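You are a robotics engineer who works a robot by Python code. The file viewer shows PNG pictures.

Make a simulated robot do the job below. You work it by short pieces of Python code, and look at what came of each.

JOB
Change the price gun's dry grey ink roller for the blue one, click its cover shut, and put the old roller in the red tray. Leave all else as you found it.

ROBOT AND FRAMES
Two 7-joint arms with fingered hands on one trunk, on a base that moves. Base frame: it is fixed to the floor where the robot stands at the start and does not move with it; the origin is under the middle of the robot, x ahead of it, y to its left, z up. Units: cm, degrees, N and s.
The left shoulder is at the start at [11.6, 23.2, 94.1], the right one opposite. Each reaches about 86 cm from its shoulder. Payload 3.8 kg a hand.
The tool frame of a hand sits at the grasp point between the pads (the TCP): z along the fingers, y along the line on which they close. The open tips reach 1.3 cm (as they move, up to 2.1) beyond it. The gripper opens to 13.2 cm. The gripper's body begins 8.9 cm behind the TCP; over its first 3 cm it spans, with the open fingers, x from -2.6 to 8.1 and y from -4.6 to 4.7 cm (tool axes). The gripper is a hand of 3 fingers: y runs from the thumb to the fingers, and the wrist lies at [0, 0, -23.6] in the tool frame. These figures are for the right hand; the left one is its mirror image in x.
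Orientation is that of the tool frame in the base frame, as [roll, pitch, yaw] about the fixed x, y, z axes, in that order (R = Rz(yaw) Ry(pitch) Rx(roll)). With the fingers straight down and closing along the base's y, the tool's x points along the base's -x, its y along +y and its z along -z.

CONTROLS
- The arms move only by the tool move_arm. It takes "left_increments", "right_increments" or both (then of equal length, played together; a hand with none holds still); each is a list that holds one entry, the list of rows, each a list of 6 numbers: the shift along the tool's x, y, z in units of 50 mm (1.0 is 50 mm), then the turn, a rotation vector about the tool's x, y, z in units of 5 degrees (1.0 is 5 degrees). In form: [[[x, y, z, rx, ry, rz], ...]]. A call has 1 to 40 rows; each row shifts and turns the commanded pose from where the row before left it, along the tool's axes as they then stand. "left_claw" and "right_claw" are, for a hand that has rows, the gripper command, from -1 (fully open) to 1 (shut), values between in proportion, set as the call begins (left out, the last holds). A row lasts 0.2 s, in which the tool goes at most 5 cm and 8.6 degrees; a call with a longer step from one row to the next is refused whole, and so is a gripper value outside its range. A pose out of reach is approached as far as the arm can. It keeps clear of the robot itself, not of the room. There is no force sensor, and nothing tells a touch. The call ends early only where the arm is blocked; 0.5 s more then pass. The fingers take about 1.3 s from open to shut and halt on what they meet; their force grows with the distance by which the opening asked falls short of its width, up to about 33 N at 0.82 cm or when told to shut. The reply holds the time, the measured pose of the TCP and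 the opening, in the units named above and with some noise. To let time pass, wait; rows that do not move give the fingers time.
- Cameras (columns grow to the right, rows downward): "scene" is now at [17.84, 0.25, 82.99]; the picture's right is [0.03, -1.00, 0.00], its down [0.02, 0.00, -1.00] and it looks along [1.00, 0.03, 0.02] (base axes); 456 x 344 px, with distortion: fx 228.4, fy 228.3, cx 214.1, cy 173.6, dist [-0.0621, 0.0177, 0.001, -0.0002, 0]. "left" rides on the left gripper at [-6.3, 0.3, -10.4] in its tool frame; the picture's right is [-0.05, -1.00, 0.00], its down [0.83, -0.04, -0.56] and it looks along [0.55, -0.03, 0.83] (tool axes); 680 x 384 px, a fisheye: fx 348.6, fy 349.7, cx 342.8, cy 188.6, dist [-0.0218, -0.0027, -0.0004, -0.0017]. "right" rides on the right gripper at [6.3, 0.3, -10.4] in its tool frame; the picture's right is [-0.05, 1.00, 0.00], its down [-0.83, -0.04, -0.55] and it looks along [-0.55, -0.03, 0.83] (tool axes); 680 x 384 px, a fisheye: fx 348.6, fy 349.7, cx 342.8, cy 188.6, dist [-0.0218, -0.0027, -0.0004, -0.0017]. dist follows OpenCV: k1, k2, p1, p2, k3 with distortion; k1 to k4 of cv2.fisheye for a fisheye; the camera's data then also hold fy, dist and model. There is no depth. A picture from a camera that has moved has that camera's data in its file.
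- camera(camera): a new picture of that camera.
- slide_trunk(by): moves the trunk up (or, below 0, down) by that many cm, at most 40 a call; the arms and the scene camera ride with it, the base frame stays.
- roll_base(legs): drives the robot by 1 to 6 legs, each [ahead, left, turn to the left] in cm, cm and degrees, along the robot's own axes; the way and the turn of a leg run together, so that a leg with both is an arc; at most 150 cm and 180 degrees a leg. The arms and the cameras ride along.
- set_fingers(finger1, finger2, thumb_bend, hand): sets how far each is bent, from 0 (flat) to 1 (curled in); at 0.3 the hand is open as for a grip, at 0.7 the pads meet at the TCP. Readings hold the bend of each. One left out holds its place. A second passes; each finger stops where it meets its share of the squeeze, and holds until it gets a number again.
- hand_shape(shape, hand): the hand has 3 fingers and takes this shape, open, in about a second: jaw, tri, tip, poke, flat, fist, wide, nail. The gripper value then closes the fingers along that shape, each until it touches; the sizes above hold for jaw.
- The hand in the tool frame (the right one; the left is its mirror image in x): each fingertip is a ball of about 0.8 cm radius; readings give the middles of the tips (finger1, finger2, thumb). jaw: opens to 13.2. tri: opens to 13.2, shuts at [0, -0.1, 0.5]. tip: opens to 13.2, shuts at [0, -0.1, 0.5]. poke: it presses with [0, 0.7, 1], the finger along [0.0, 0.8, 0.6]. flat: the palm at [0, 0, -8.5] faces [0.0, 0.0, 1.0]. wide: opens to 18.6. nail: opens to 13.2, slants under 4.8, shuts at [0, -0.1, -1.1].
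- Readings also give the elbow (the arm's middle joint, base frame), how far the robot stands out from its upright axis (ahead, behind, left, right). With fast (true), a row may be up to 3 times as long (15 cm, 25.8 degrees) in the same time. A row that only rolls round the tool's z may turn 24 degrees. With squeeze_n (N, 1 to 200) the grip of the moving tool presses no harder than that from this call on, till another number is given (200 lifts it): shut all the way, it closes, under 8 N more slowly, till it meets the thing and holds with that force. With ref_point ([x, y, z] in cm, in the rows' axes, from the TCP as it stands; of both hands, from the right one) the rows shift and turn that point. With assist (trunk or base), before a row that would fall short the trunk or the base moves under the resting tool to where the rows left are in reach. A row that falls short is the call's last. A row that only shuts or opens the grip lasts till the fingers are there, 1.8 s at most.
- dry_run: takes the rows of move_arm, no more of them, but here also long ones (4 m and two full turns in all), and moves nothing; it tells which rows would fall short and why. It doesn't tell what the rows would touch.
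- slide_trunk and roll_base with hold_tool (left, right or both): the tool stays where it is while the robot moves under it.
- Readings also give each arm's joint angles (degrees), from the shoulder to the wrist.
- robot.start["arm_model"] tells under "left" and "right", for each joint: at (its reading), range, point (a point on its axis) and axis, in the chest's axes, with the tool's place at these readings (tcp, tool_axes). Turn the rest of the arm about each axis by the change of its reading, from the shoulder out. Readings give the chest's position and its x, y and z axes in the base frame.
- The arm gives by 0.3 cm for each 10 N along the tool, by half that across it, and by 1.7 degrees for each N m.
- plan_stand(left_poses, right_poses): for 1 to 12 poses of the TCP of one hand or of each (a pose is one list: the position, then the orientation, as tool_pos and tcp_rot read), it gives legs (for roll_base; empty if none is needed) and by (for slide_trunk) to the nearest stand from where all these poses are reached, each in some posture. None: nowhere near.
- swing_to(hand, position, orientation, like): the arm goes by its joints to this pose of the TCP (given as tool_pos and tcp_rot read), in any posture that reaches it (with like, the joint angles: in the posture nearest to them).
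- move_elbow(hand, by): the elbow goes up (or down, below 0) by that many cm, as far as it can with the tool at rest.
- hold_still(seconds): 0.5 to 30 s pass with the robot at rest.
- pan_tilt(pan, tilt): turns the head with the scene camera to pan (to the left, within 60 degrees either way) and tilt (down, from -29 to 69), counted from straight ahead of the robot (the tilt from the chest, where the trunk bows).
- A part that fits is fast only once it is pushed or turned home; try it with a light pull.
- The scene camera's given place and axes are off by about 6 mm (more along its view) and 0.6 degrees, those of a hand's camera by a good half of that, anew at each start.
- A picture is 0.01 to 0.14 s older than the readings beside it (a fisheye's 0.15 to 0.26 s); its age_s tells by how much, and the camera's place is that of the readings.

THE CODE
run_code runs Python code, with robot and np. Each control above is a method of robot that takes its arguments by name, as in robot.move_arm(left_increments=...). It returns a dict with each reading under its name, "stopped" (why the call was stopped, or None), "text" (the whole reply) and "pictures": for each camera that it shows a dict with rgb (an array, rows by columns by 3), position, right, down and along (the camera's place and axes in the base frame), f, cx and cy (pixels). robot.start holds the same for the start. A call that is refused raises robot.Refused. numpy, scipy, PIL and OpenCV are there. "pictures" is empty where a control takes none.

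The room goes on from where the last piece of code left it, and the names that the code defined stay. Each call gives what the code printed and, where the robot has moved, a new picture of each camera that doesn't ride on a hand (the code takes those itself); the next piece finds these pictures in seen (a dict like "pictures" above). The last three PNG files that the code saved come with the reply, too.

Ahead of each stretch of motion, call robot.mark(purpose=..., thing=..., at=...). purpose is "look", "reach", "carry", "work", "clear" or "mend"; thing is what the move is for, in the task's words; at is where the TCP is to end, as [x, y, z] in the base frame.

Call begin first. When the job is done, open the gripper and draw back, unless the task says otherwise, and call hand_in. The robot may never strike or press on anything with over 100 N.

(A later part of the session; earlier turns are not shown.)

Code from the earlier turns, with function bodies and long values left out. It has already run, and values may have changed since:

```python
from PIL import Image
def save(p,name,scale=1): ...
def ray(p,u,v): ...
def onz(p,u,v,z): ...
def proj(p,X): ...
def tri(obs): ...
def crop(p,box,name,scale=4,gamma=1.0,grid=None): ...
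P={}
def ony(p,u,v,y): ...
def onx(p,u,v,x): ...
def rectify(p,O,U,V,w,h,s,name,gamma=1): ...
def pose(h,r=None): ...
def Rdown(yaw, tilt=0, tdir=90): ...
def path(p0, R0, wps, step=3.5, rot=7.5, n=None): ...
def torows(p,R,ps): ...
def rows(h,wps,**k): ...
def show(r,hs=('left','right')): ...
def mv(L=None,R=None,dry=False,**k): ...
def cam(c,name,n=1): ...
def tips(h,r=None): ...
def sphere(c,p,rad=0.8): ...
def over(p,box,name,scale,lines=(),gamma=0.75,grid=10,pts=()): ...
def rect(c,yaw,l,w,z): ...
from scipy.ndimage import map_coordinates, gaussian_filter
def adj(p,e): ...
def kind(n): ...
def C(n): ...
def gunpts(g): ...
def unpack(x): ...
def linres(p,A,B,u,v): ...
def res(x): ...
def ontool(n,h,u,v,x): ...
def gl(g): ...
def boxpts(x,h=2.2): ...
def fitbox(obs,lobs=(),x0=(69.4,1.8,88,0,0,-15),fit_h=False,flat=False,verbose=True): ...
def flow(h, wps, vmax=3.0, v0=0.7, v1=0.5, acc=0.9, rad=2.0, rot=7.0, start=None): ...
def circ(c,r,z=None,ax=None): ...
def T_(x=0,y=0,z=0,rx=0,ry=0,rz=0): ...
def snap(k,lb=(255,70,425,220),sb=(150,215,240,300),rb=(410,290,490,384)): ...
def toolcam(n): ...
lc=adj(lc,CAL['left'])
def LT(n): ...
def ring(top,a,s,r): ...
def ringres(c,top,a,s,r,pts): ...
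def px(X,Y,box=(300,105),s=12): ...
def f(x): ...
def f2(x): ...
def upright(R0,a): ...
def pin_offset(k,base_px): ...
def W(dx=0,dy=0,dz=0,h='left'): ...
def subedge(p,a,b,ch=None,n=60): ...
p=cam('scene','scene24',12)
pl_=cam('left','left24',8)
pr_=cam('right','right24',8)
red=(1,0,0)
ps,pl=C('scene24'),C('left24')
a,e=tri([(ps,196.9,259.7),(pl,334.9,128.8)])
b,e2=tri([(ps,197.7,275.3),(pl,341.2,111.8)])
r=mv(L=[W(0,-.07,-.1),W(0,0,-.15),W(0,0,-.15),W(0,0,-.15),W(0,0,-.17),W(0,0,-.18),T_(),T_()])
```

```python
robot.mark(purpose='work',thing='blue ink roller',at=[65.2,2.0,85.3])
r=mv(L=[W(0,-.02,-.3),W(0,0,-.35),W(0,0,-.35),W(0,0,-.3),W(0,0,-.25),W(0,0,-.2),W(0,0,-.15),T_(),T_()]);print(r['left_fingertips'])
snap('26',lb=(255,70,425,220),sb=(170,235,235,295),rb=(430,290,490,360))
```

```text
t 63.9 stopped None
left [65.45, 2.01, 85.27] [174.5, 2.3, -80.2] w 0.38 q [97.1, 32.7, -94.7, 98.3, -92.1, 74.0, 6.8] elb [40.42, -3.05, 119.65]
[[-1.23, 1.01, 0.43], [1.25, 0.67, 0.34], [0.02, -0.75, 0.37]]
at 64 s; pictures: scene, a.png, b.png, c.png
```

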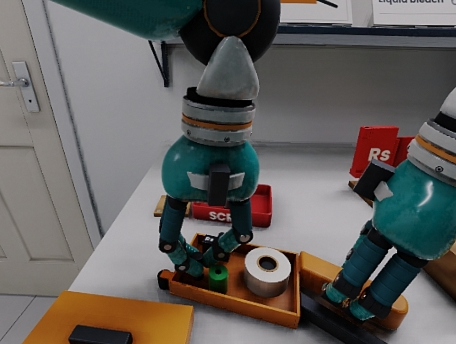

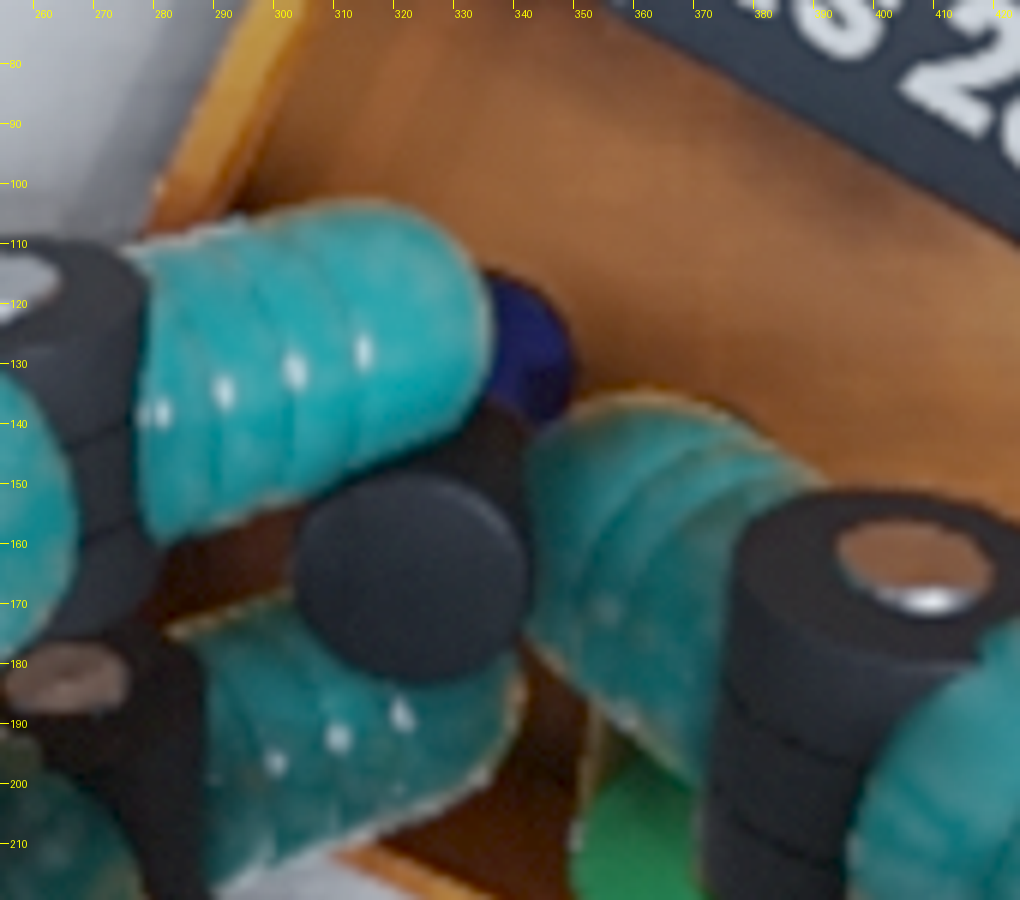

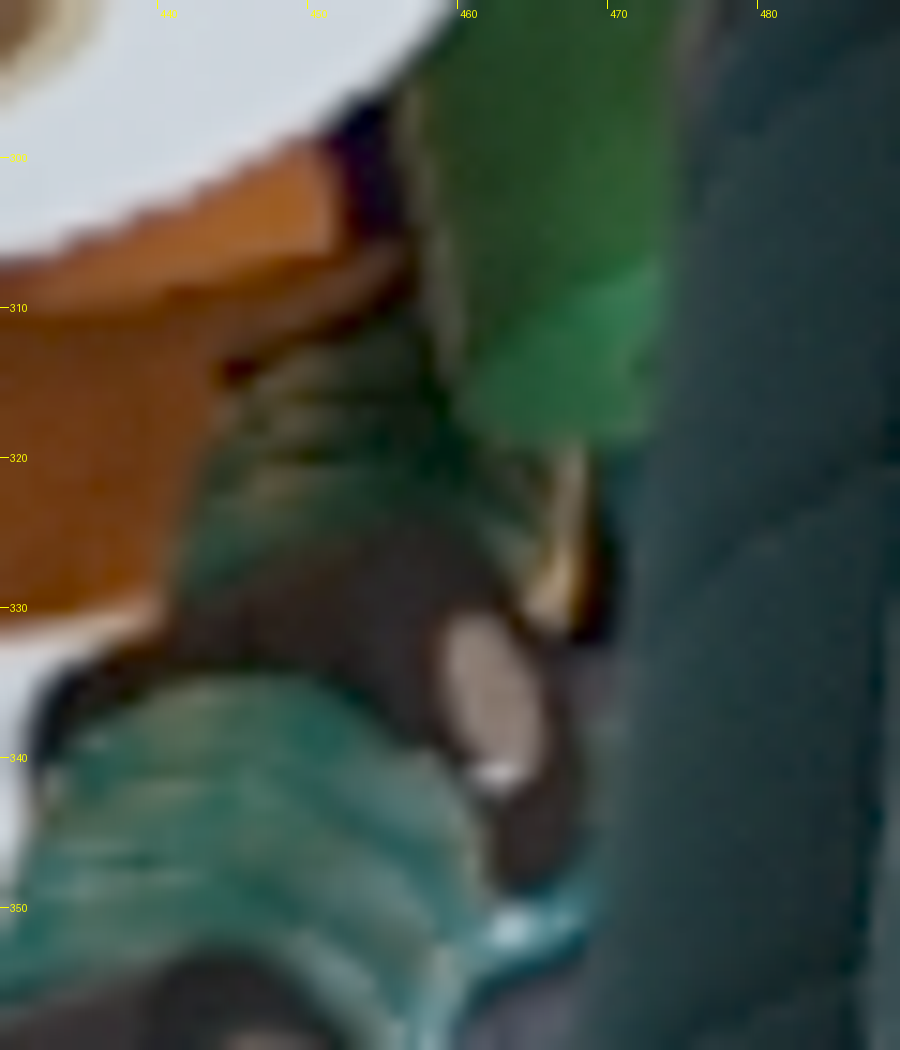

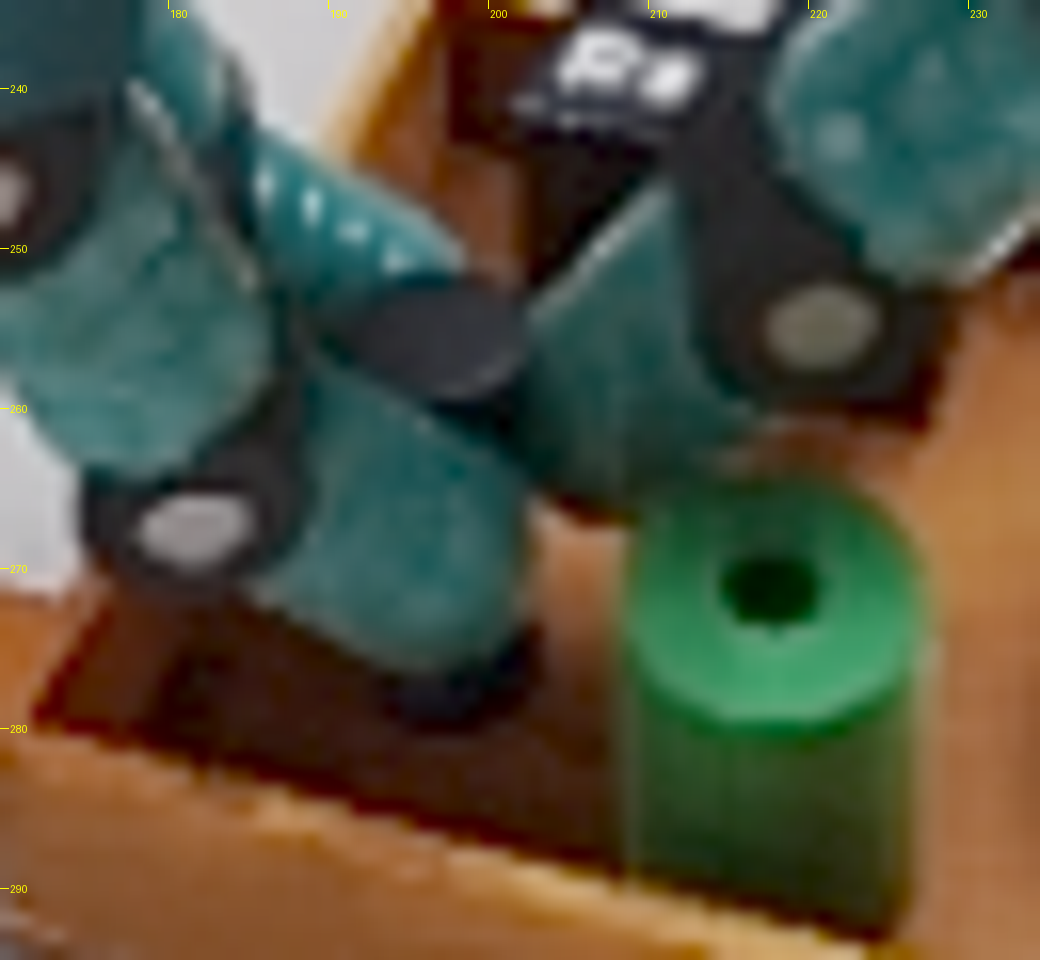

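```python
robot.mark(purpose='work',thing='blue ink roller',at=[65.3,2.0,85.2])
r=mv(L=[W(-.05,0,-.15),W(-.05,0,-.12),T_(),T_()]);print(r['left_fingertips'])
snap('27',None,None,None)
r=mv(L=[W(0,0,.3),W(0,0,.25),T_()]);print(r['left_fingertips'])
snap('28',None,None,None)
robot.mark(purpose='work',thing='blue ink roller (light pull)',at=[65.2,2.0,85.7])
r=mv(L=[T_(),T_(),W(0,0,.15),W(0,0,.15),W(0,0,.15),T_(),T_()],left_claw=1,squeeze_n=1);print(r['left_fingertips'])
snap('29',None,None,None)
def strip(names,box,out,s,gamma=.5):
    ims=[]
    for n in names: crop(P[n],box,'t.png',s,gamma,5 if s>10 else 10);ims.append(np.array(Image.open('t.png')))
    Image.fromarray(np.concatenate(ims,1)).save(out)
strip(['scene12','scene27','scene28','scene29'],(183,240,213,286),'a.png',12)
strip(['left27','left28','left29'],(295,100,365,195),'b.png',7)
strip(['right12','right27','right28','right29'],(445,290,480,350),'c.png',10)
```

```text
t 64.8 stopped None
left [65.37, 1.87, 85.04] [174.6, 2.3, -80.2] w 0.41 q [97.1, 32.8, -94.7, 98.3, -92.2, 73.9, 6.8] elb [40.38, -3.22, 119.78]
[[-1.2, 1.02, 0.41], [1.25, 0.66, 0.34], [0.02, -0.78, 0.15]]
t 65.7 stopped None
left [65.29, 1.84, 85.23] [174.5, 2.3, -80.2] w 0.41 q [97.2, 32.9, -94.6, 98.6, -92.2, 74.1, 7.0] elb [40.32, -3.35, 119.87]
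[[-1.22, 0.99, 0.54], [1.25, 0.66, 0.34], [-0.04, -0.79, 0.3]]
t 67.6 stopped None
left [65.1, 1.88, 85.7] [174.5, 2.3, -80.2] w 0.32 q [97.5, 33.3, -94.4, 99.0, -91.9, 74.3, 7.0] elb [40.15, -2.94, 120.14]
[[-1.27, 1.1, 0.62], [1.23, 0.67, 0.41], [-0.02, -1.0, 0.38]]
at 68 s; pictures: scene, b.png, t.png, c.png
```

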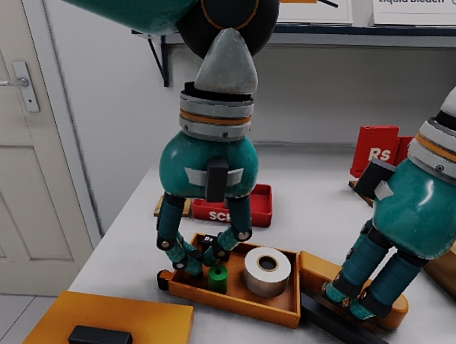

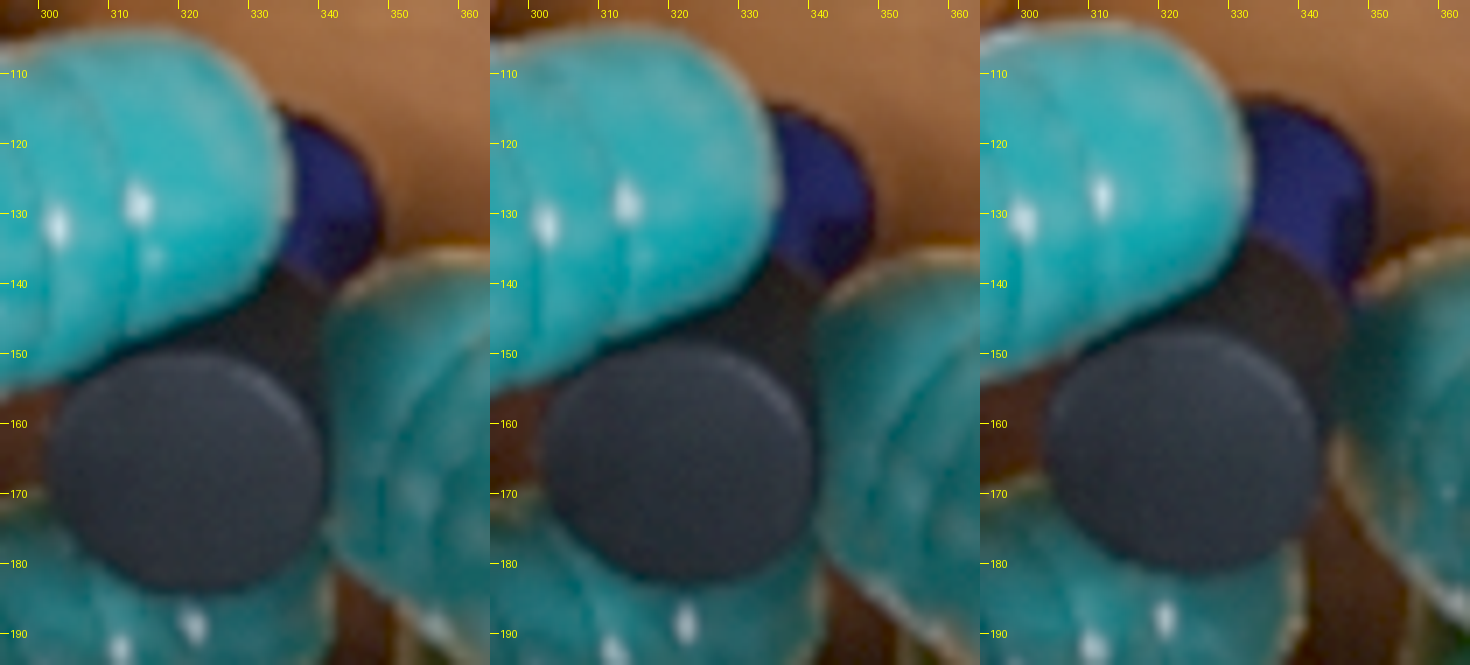

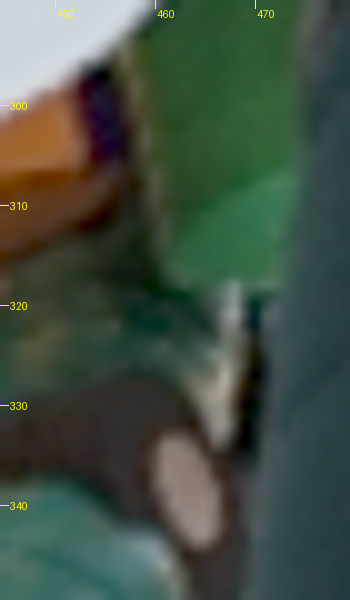

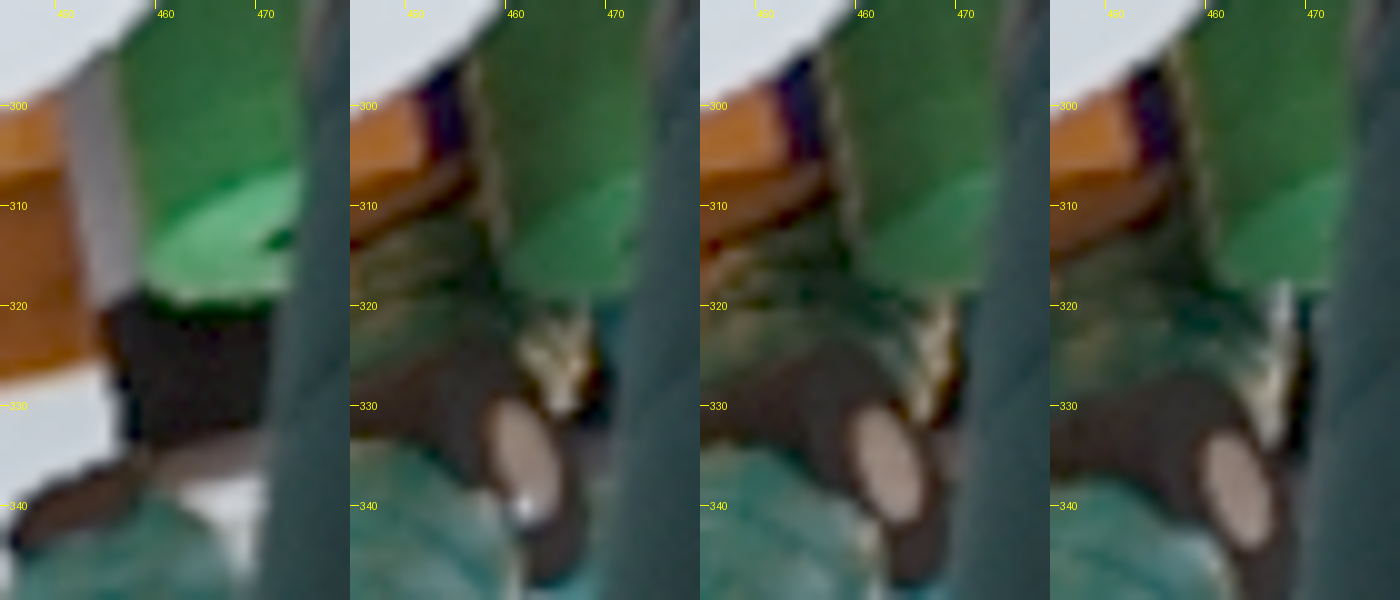

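```python
def strip(names,box,out,s,gamma=.5):
    ims=[]
    for n in names: crop(P[n],box,'/tmp/t.png',s,gamma,5 if s>10 else 10);ims.append(np.array(Image.open('/tmp/t.png')))
    Image.fromarray(np.concatenate(ims,1)).save(out)
strip(['scene12','scene27','scene28','scene29'],(186,244,210,286),'a.png',16)
for k in ('27','28','29'): print(k,subedge(P['left'+k],(322,178),(322,187)),subedge(P['left'+k],(322,143),(322,153)))
```

```text
27 [322. 187.] [322.   144.53]
28 [322. 187.] [322.   144.19]
29 [322.   186.24] [322. 143.]
at 68 s; pictures: t.png, a.png
```

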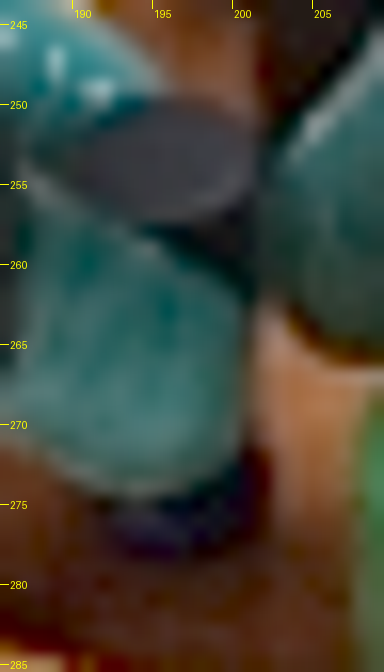

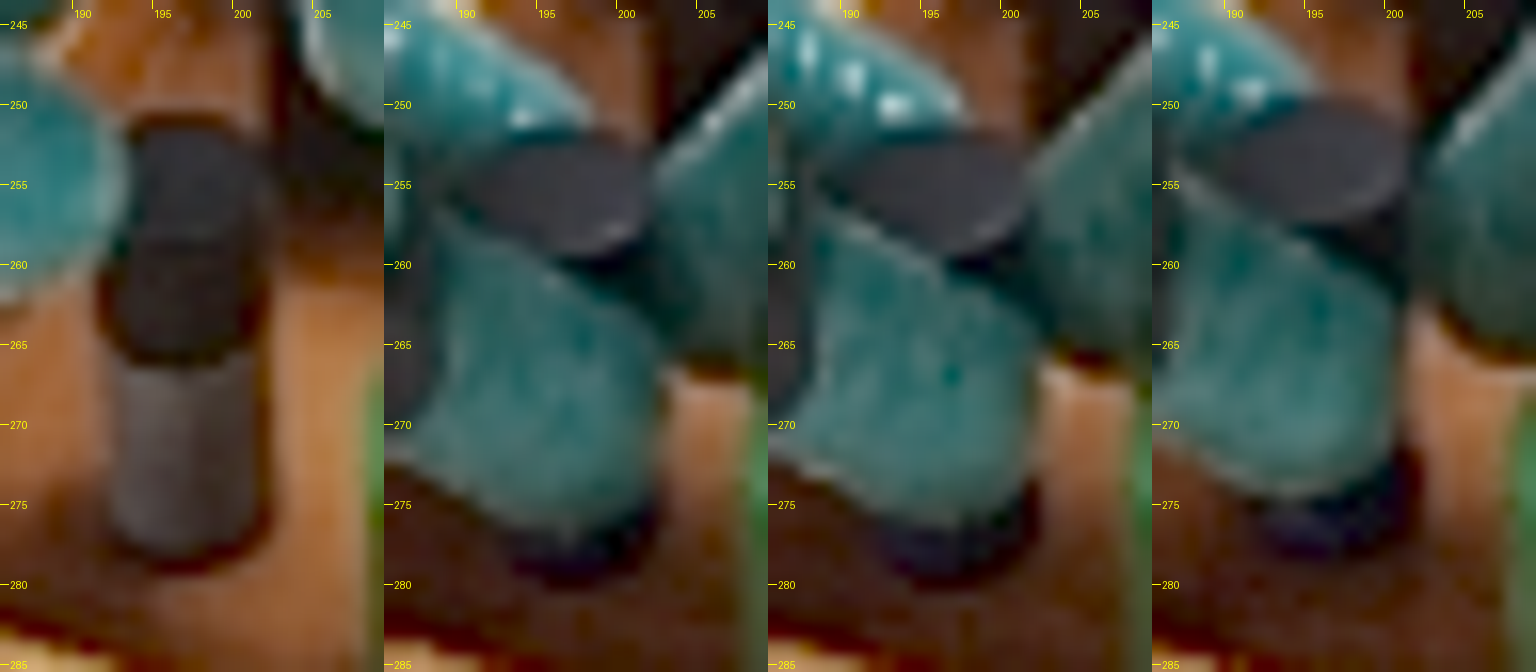

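```python
robot.mark(purpose='work',thing='blue ink roller',at=[65.25,1.95,85.1])
r=mv(L=[T_(),W(0,0,-.25),W(0,0,-.3),W(0,0,-.3),W(0,0,-.25),T_(),W(0,0,.3),W(0,0,.3)],left_claw=1,squeeze_n=18);print(r['left_fingertips'])
robot.mark(purpose='clear',thing='blue ink roller',at=[65.1,1.95,88.6])
r=mv(L=[T_()],left_claw=0.76);print(r['left_fingertips'])
r=mv(L=[W(-.08,0,.4),W(0,0,.6),W(0,0,.9),W(0,0,1.4)]);print(r['left_fingertips'])
snap('30',(255,40,425,220),(150,215,240,300),(410,290,490,384))
```

```text
t 69.7 stopped None
left [65.39, 1.87, 85.21] [174.7, 2.1, -80.4] w 0.01 q [97.0, 32.9, -94.5, 98.5, -92.3, 73.9, 6.9] elb [40.2, -2.85, 119.92]
[[-1.2, -0.08, 0.09], [1.12, 0.01, 0.18], [0.05, -0.25, 0.16]]
t 71.2 stopped None
left [65.29, 1.93, 85.38] [174.5, 2.2, -80.5] w 2.07 q [97.1, 32.9, -94.5, 98.5, -92.2, 74.1, 6.8] elb [40.18, -3.04, 119.97]
[[-1.21, 2.08, 0.4], [1.24, 2.58, 0.78], [0.0, -1.65, 0.28]]
t 72.4 stopped None
left [65.11, 1.94, 88.56] [174.5, 2.2, -80.3] w 1.68 q [99.7, 35.2, -92.4, 100.6, -89.3, 76.6, 6.5] elb [39.39, -3.39, 121.58]
[[-1.2, 1.58, 0.54], [1.18, 1.64, 0.52], [0.0, -1.65, 0.28]]
at 72 s; pictures: scene, a.png, b.png, c.png
```

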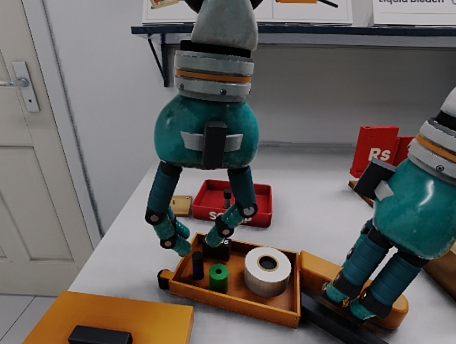

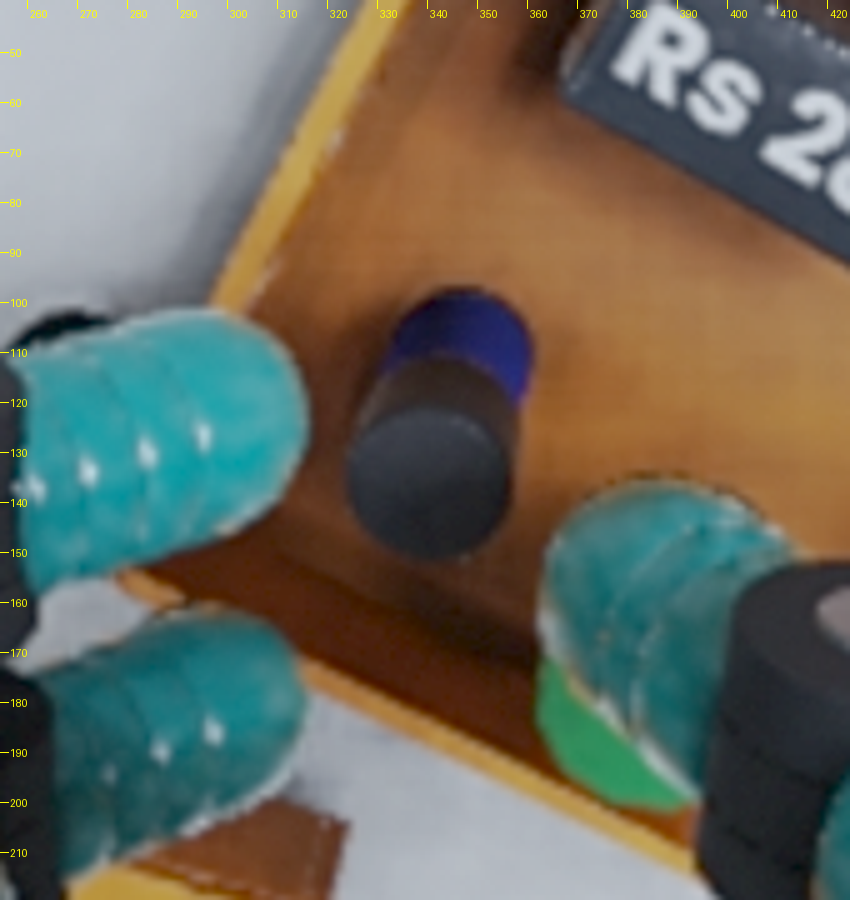

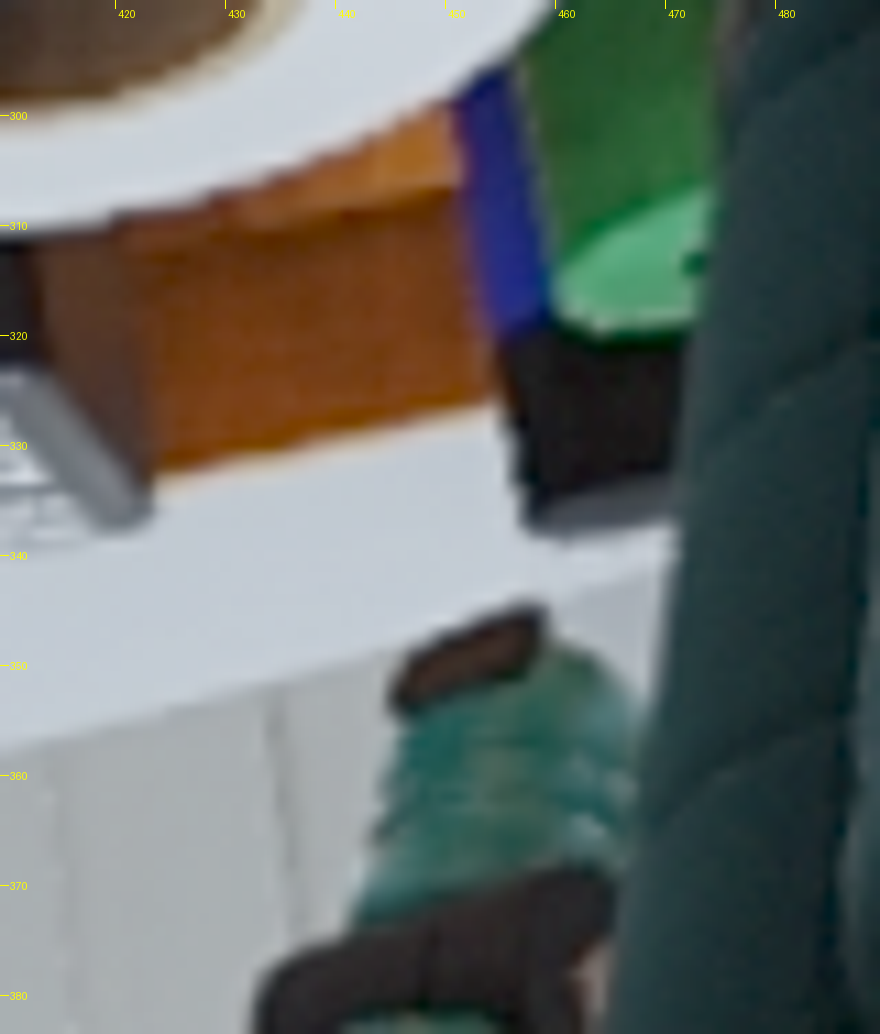

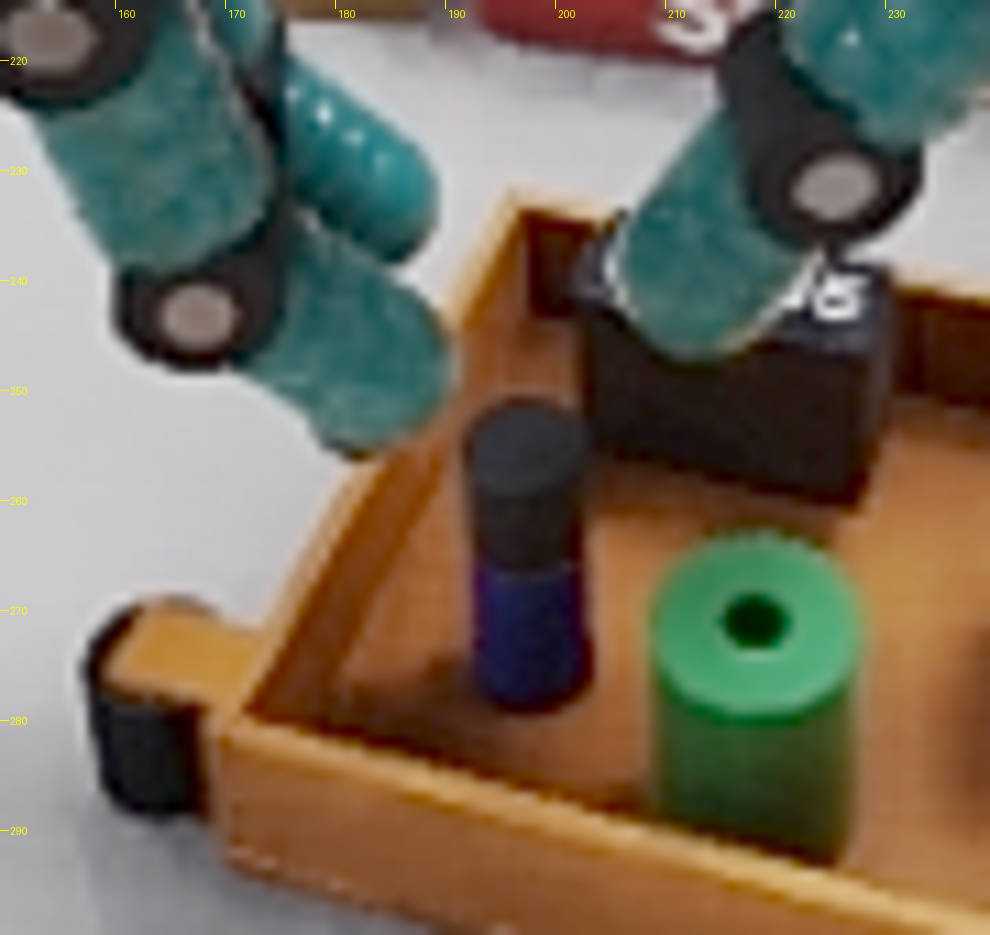

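```python
cam('scene','scene30',10);cam('right','right30',6)
strip(['scene9','scene13','scene14','scene30'],(186,244,210,286),'a.png',16)
strip(['right9','right12','right30'],(448,292,478,345),'b.png',16)
for k in ('9','12','30'):
    p=P['right'+k];print(k,'top',subedge(p,(461,335),(461,342)),'side',subedge(p,(452,332),(461,332)),subedge(p,(447,302),(454,302),(1,0,-1)),'ref',subedge(p,(435,326),(435,336)),subedge(p,(420,335),(428,335)))
```

```text
9 top [461.   338.92] side [455.66 332.  ] [451.27 302.  ] ref [435.   330.75] [423.53 335.  ]
12 top [461.   339.63] side [455.66 332.  ] [450.2 302. ] ref [435.   330.58] [423.53 335.  ]
30 top [461.   339.15] side [455.66 332.  ] [450.8 302. ] ref [435.   330.75] [423.53 335.  ]
at 72 s; pictures: a.png, t.png, b.png
```

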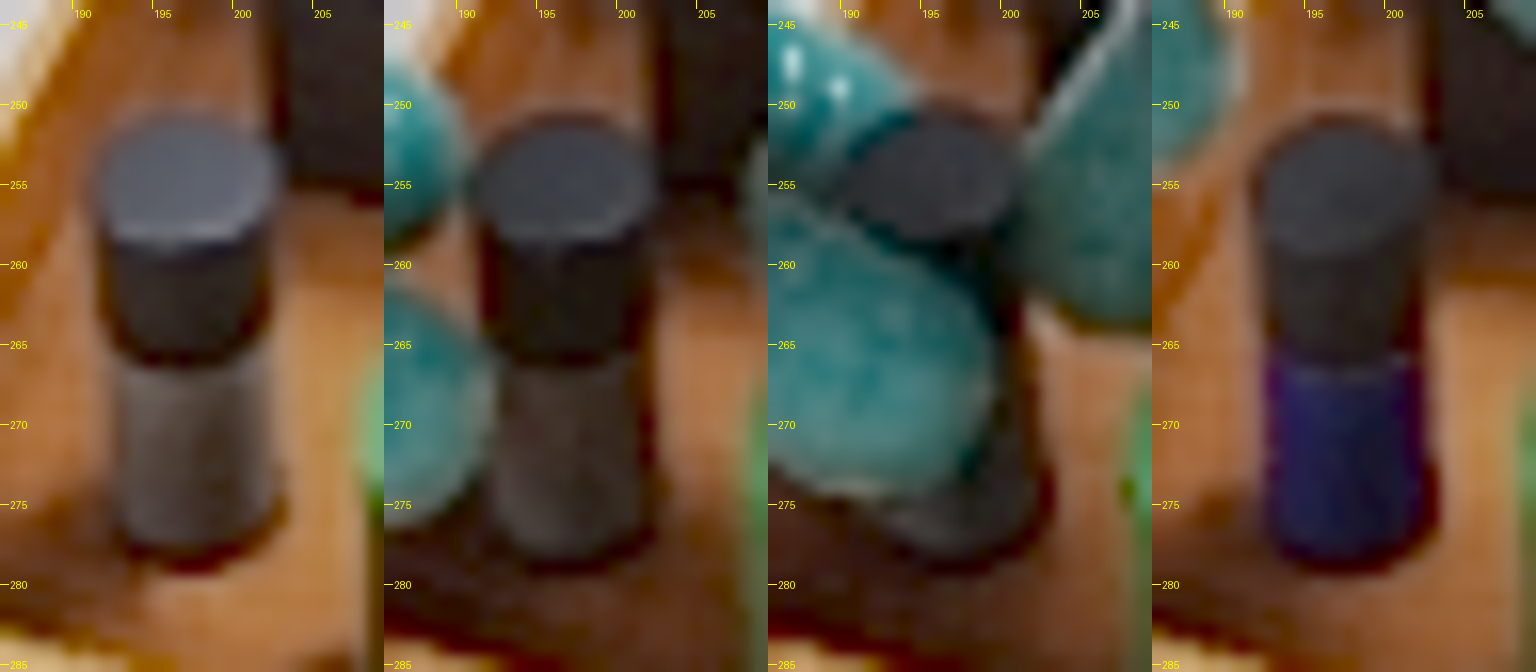

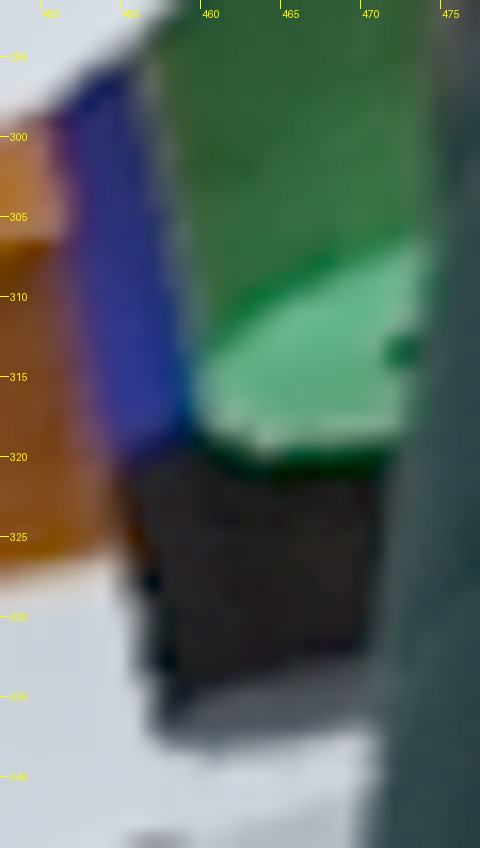

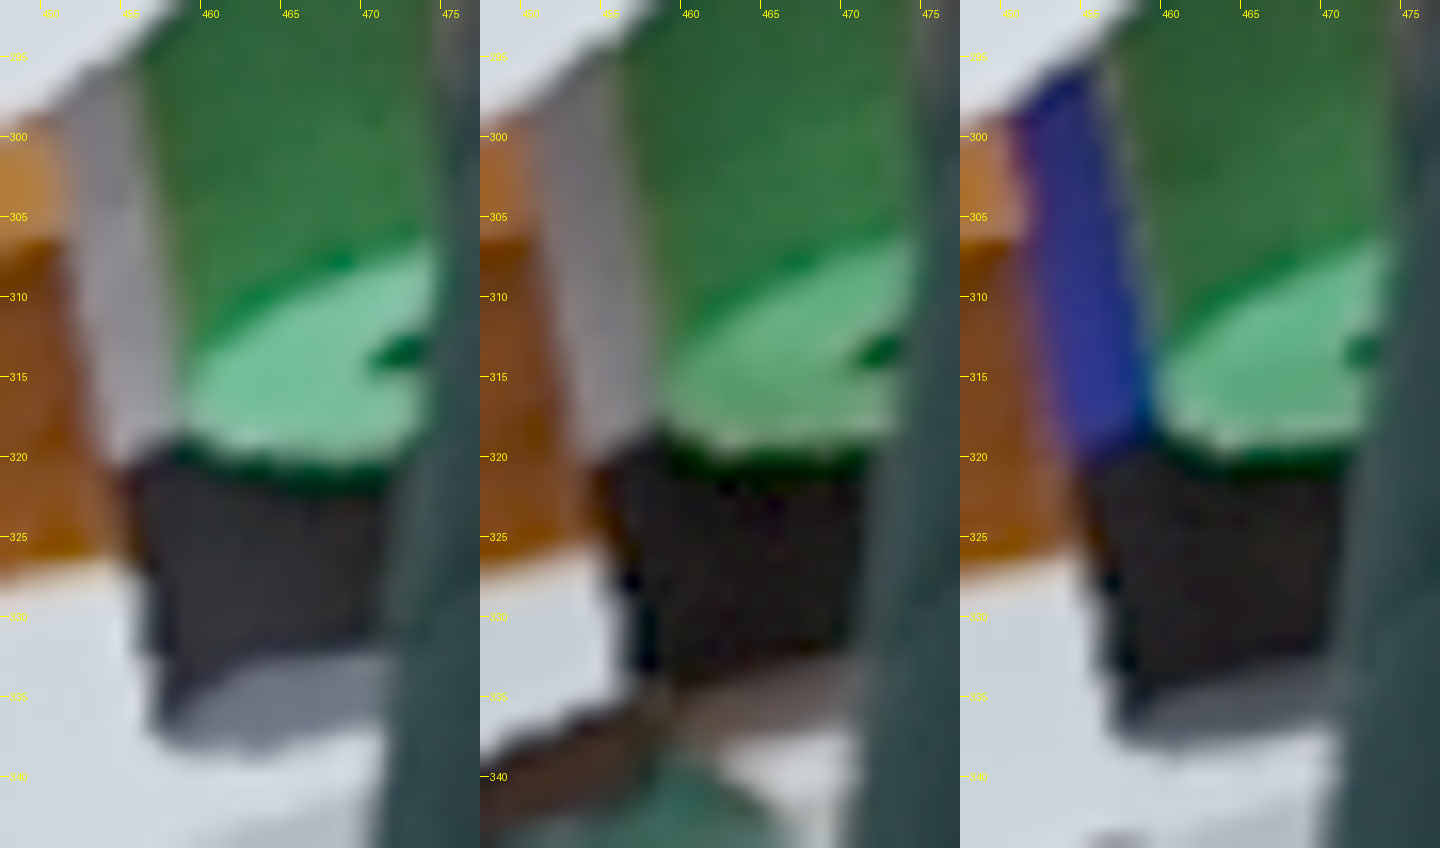

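```python
p_,Q_=pose('left');o,d=ray(lc,340.5,136);o=Q_.apply(o);d=Q_.apply(d);rel=o+d*((85.62-p_[2])-o[2])/d[2];print('top',p_+rel)
mvv=rel-Q_.apply([0.06,0.47,-0.12]);print(mvv)
robot.mark(purpose='reach',thing='blue ink roller (light pull)',at=list(p_+mvv))
dz=mvv[2]
r=mv(L=[W(mvv[0]*.6,mvv[1]*.6,dz*.2),W(mvv[0]*.4,mvv[1]*.4,dz*.2),W(0,0,dz*.2),W(0,0,dz*.17),W(0,0,dz*.13),W(0,0,dz*.1),T_()],left_claw=0.71);print(r['left_fingertips'])
snap('31',(255,70,425,220),(150,215,240,300),None)
```

```text
top [64.85  1.65 85.62]
[ 0.18 -0.15 -3.1 ]
t 73.9 stopped None
left [65.24, 1.82, 85.26] [174.4, 2.1, -80.3] w 1.95 q [96.9, 33.1, -94.2, 98.8, -92.4, 74.5, 7.0] elb [40.23, -3.21, 119.84]
[[-1.2, 1.79, 0.49], [1.24, 1.73, 0.47], [-0.01, -1.95, 0.33]]
at 74 s; pictures: scene, a.png, c.png
```

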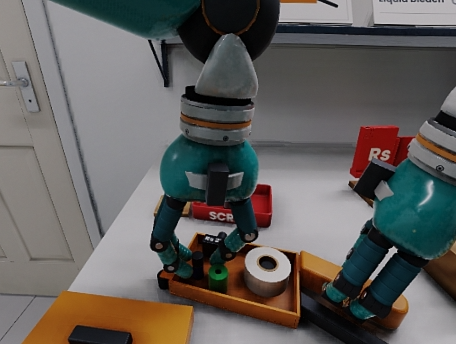

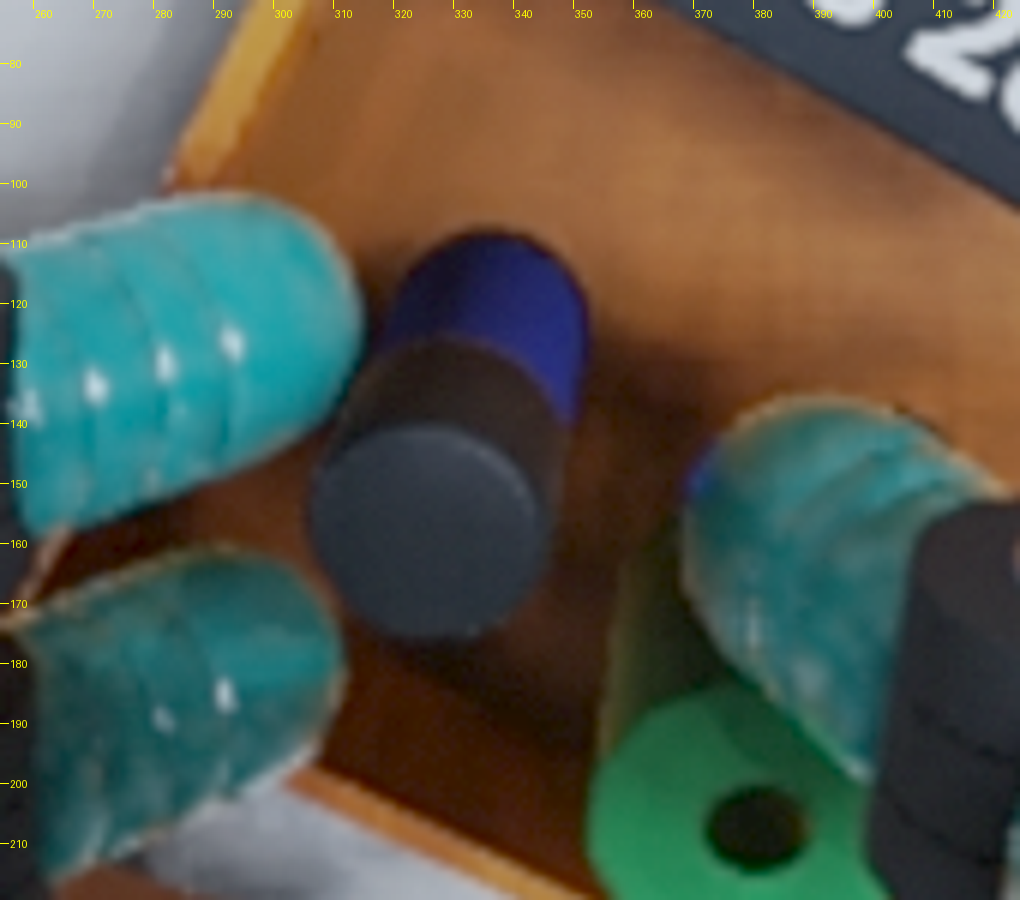

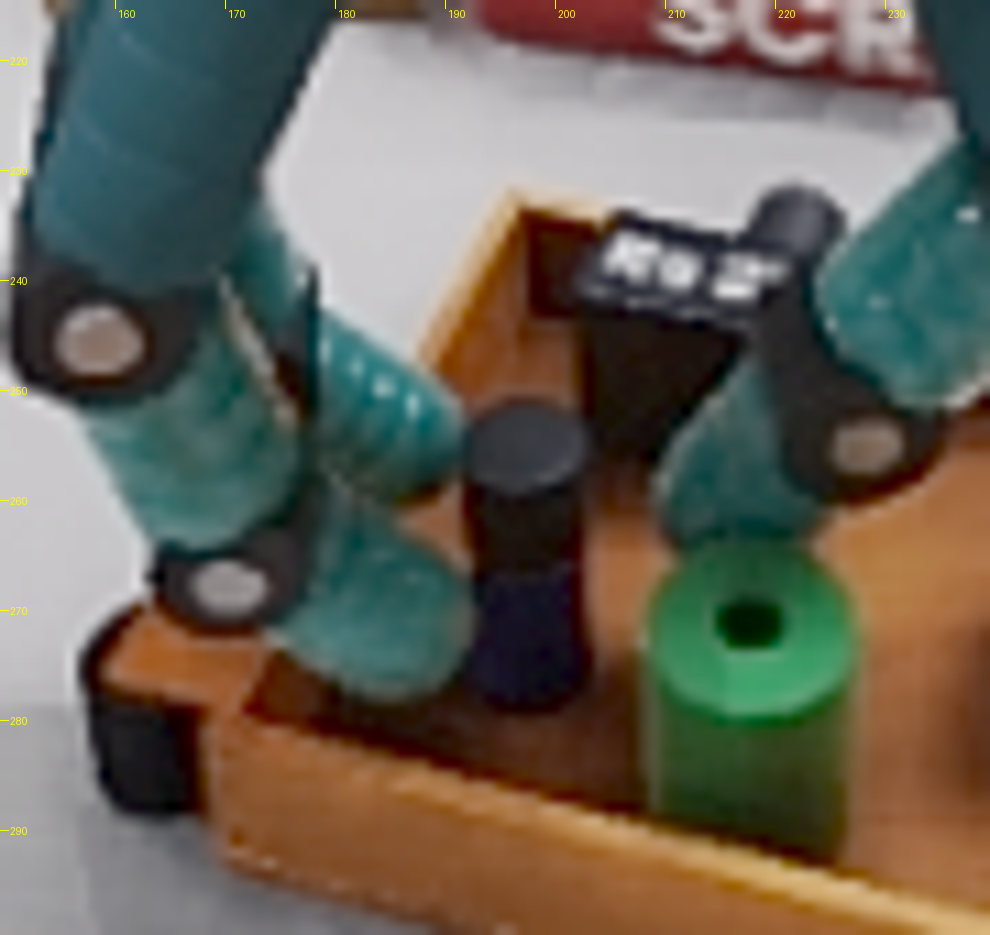

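```python
robot.mark(purpose='work',thing='blue ink roller (light pull)',at=[65.2,2.0,86.0])
r=mv(L=[T_(-.17,0,0),T_(),T_(),T_(),T_(),T_(),T_(),T_()],left_claw=1,squeeze_n=1);print(r['left_fingertips'],r['left_bend'])
snap('32',None,None,None)
crop(P['left32'],(255,70,425,220),'a.png',6,.55,10)
```

```text
t 75.6 stopped None
left [65.32, 2.02, 85.24] [174.5, 2.2, -80.2] w 0.51 q [96.9, 33.1, -94.2, 98.7, -92.4, 74.4, 6.9] elb [40.23, -3.21, 119.84]
[[-1.2, 1.09, 0.62], [1.19, 1.1, 0.49], [-0.12, -1.19, 0.4]] [0.68, 0.68, 0.68]
at 76 s; pictures: scene, a.png
```

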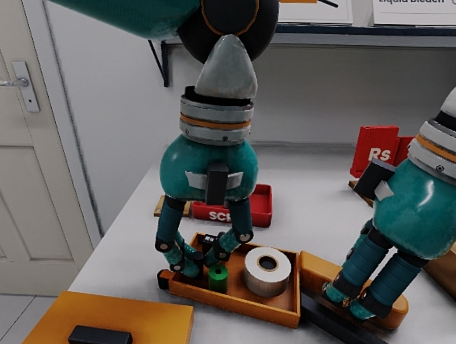

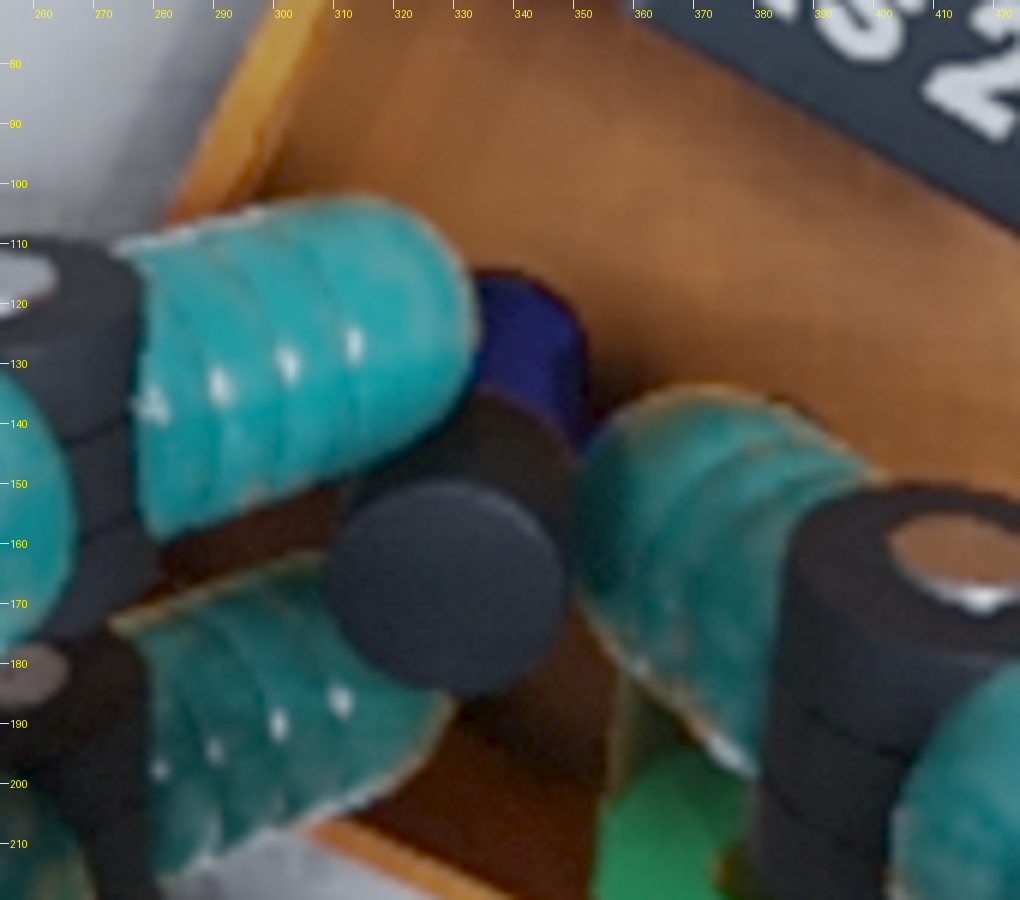

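```python
r=mv(L=[T_(),W(0,0,.2),W(0,0,.25),W(0,0,.3),T_(),T_()]);print(r['left_fingertips'])
snap('33',None,None,None)
strip(['scene31','scene32','scene33'],(186,240,210,286),'a.png',16)
strip(['left32','left33'],(295,100,365,195),'b.png',7)
```

```text
t 76.9 stopped None
left [65.31, 1.96, 86.0] [174.5, 2.2, -80.2] w 0.54 q [97.5, 33.4, -93.7, 99.0, -91.7, 75.0, 6.8] elb [39.93, -3.26, 120.04]
[[-1.2, 0.91, 0.66], [1.19, 1.1, 0.49], [-0.12, -1.19, 0.4]]
at 77 s; pictures: scene, a.png, t.png, b.png
```

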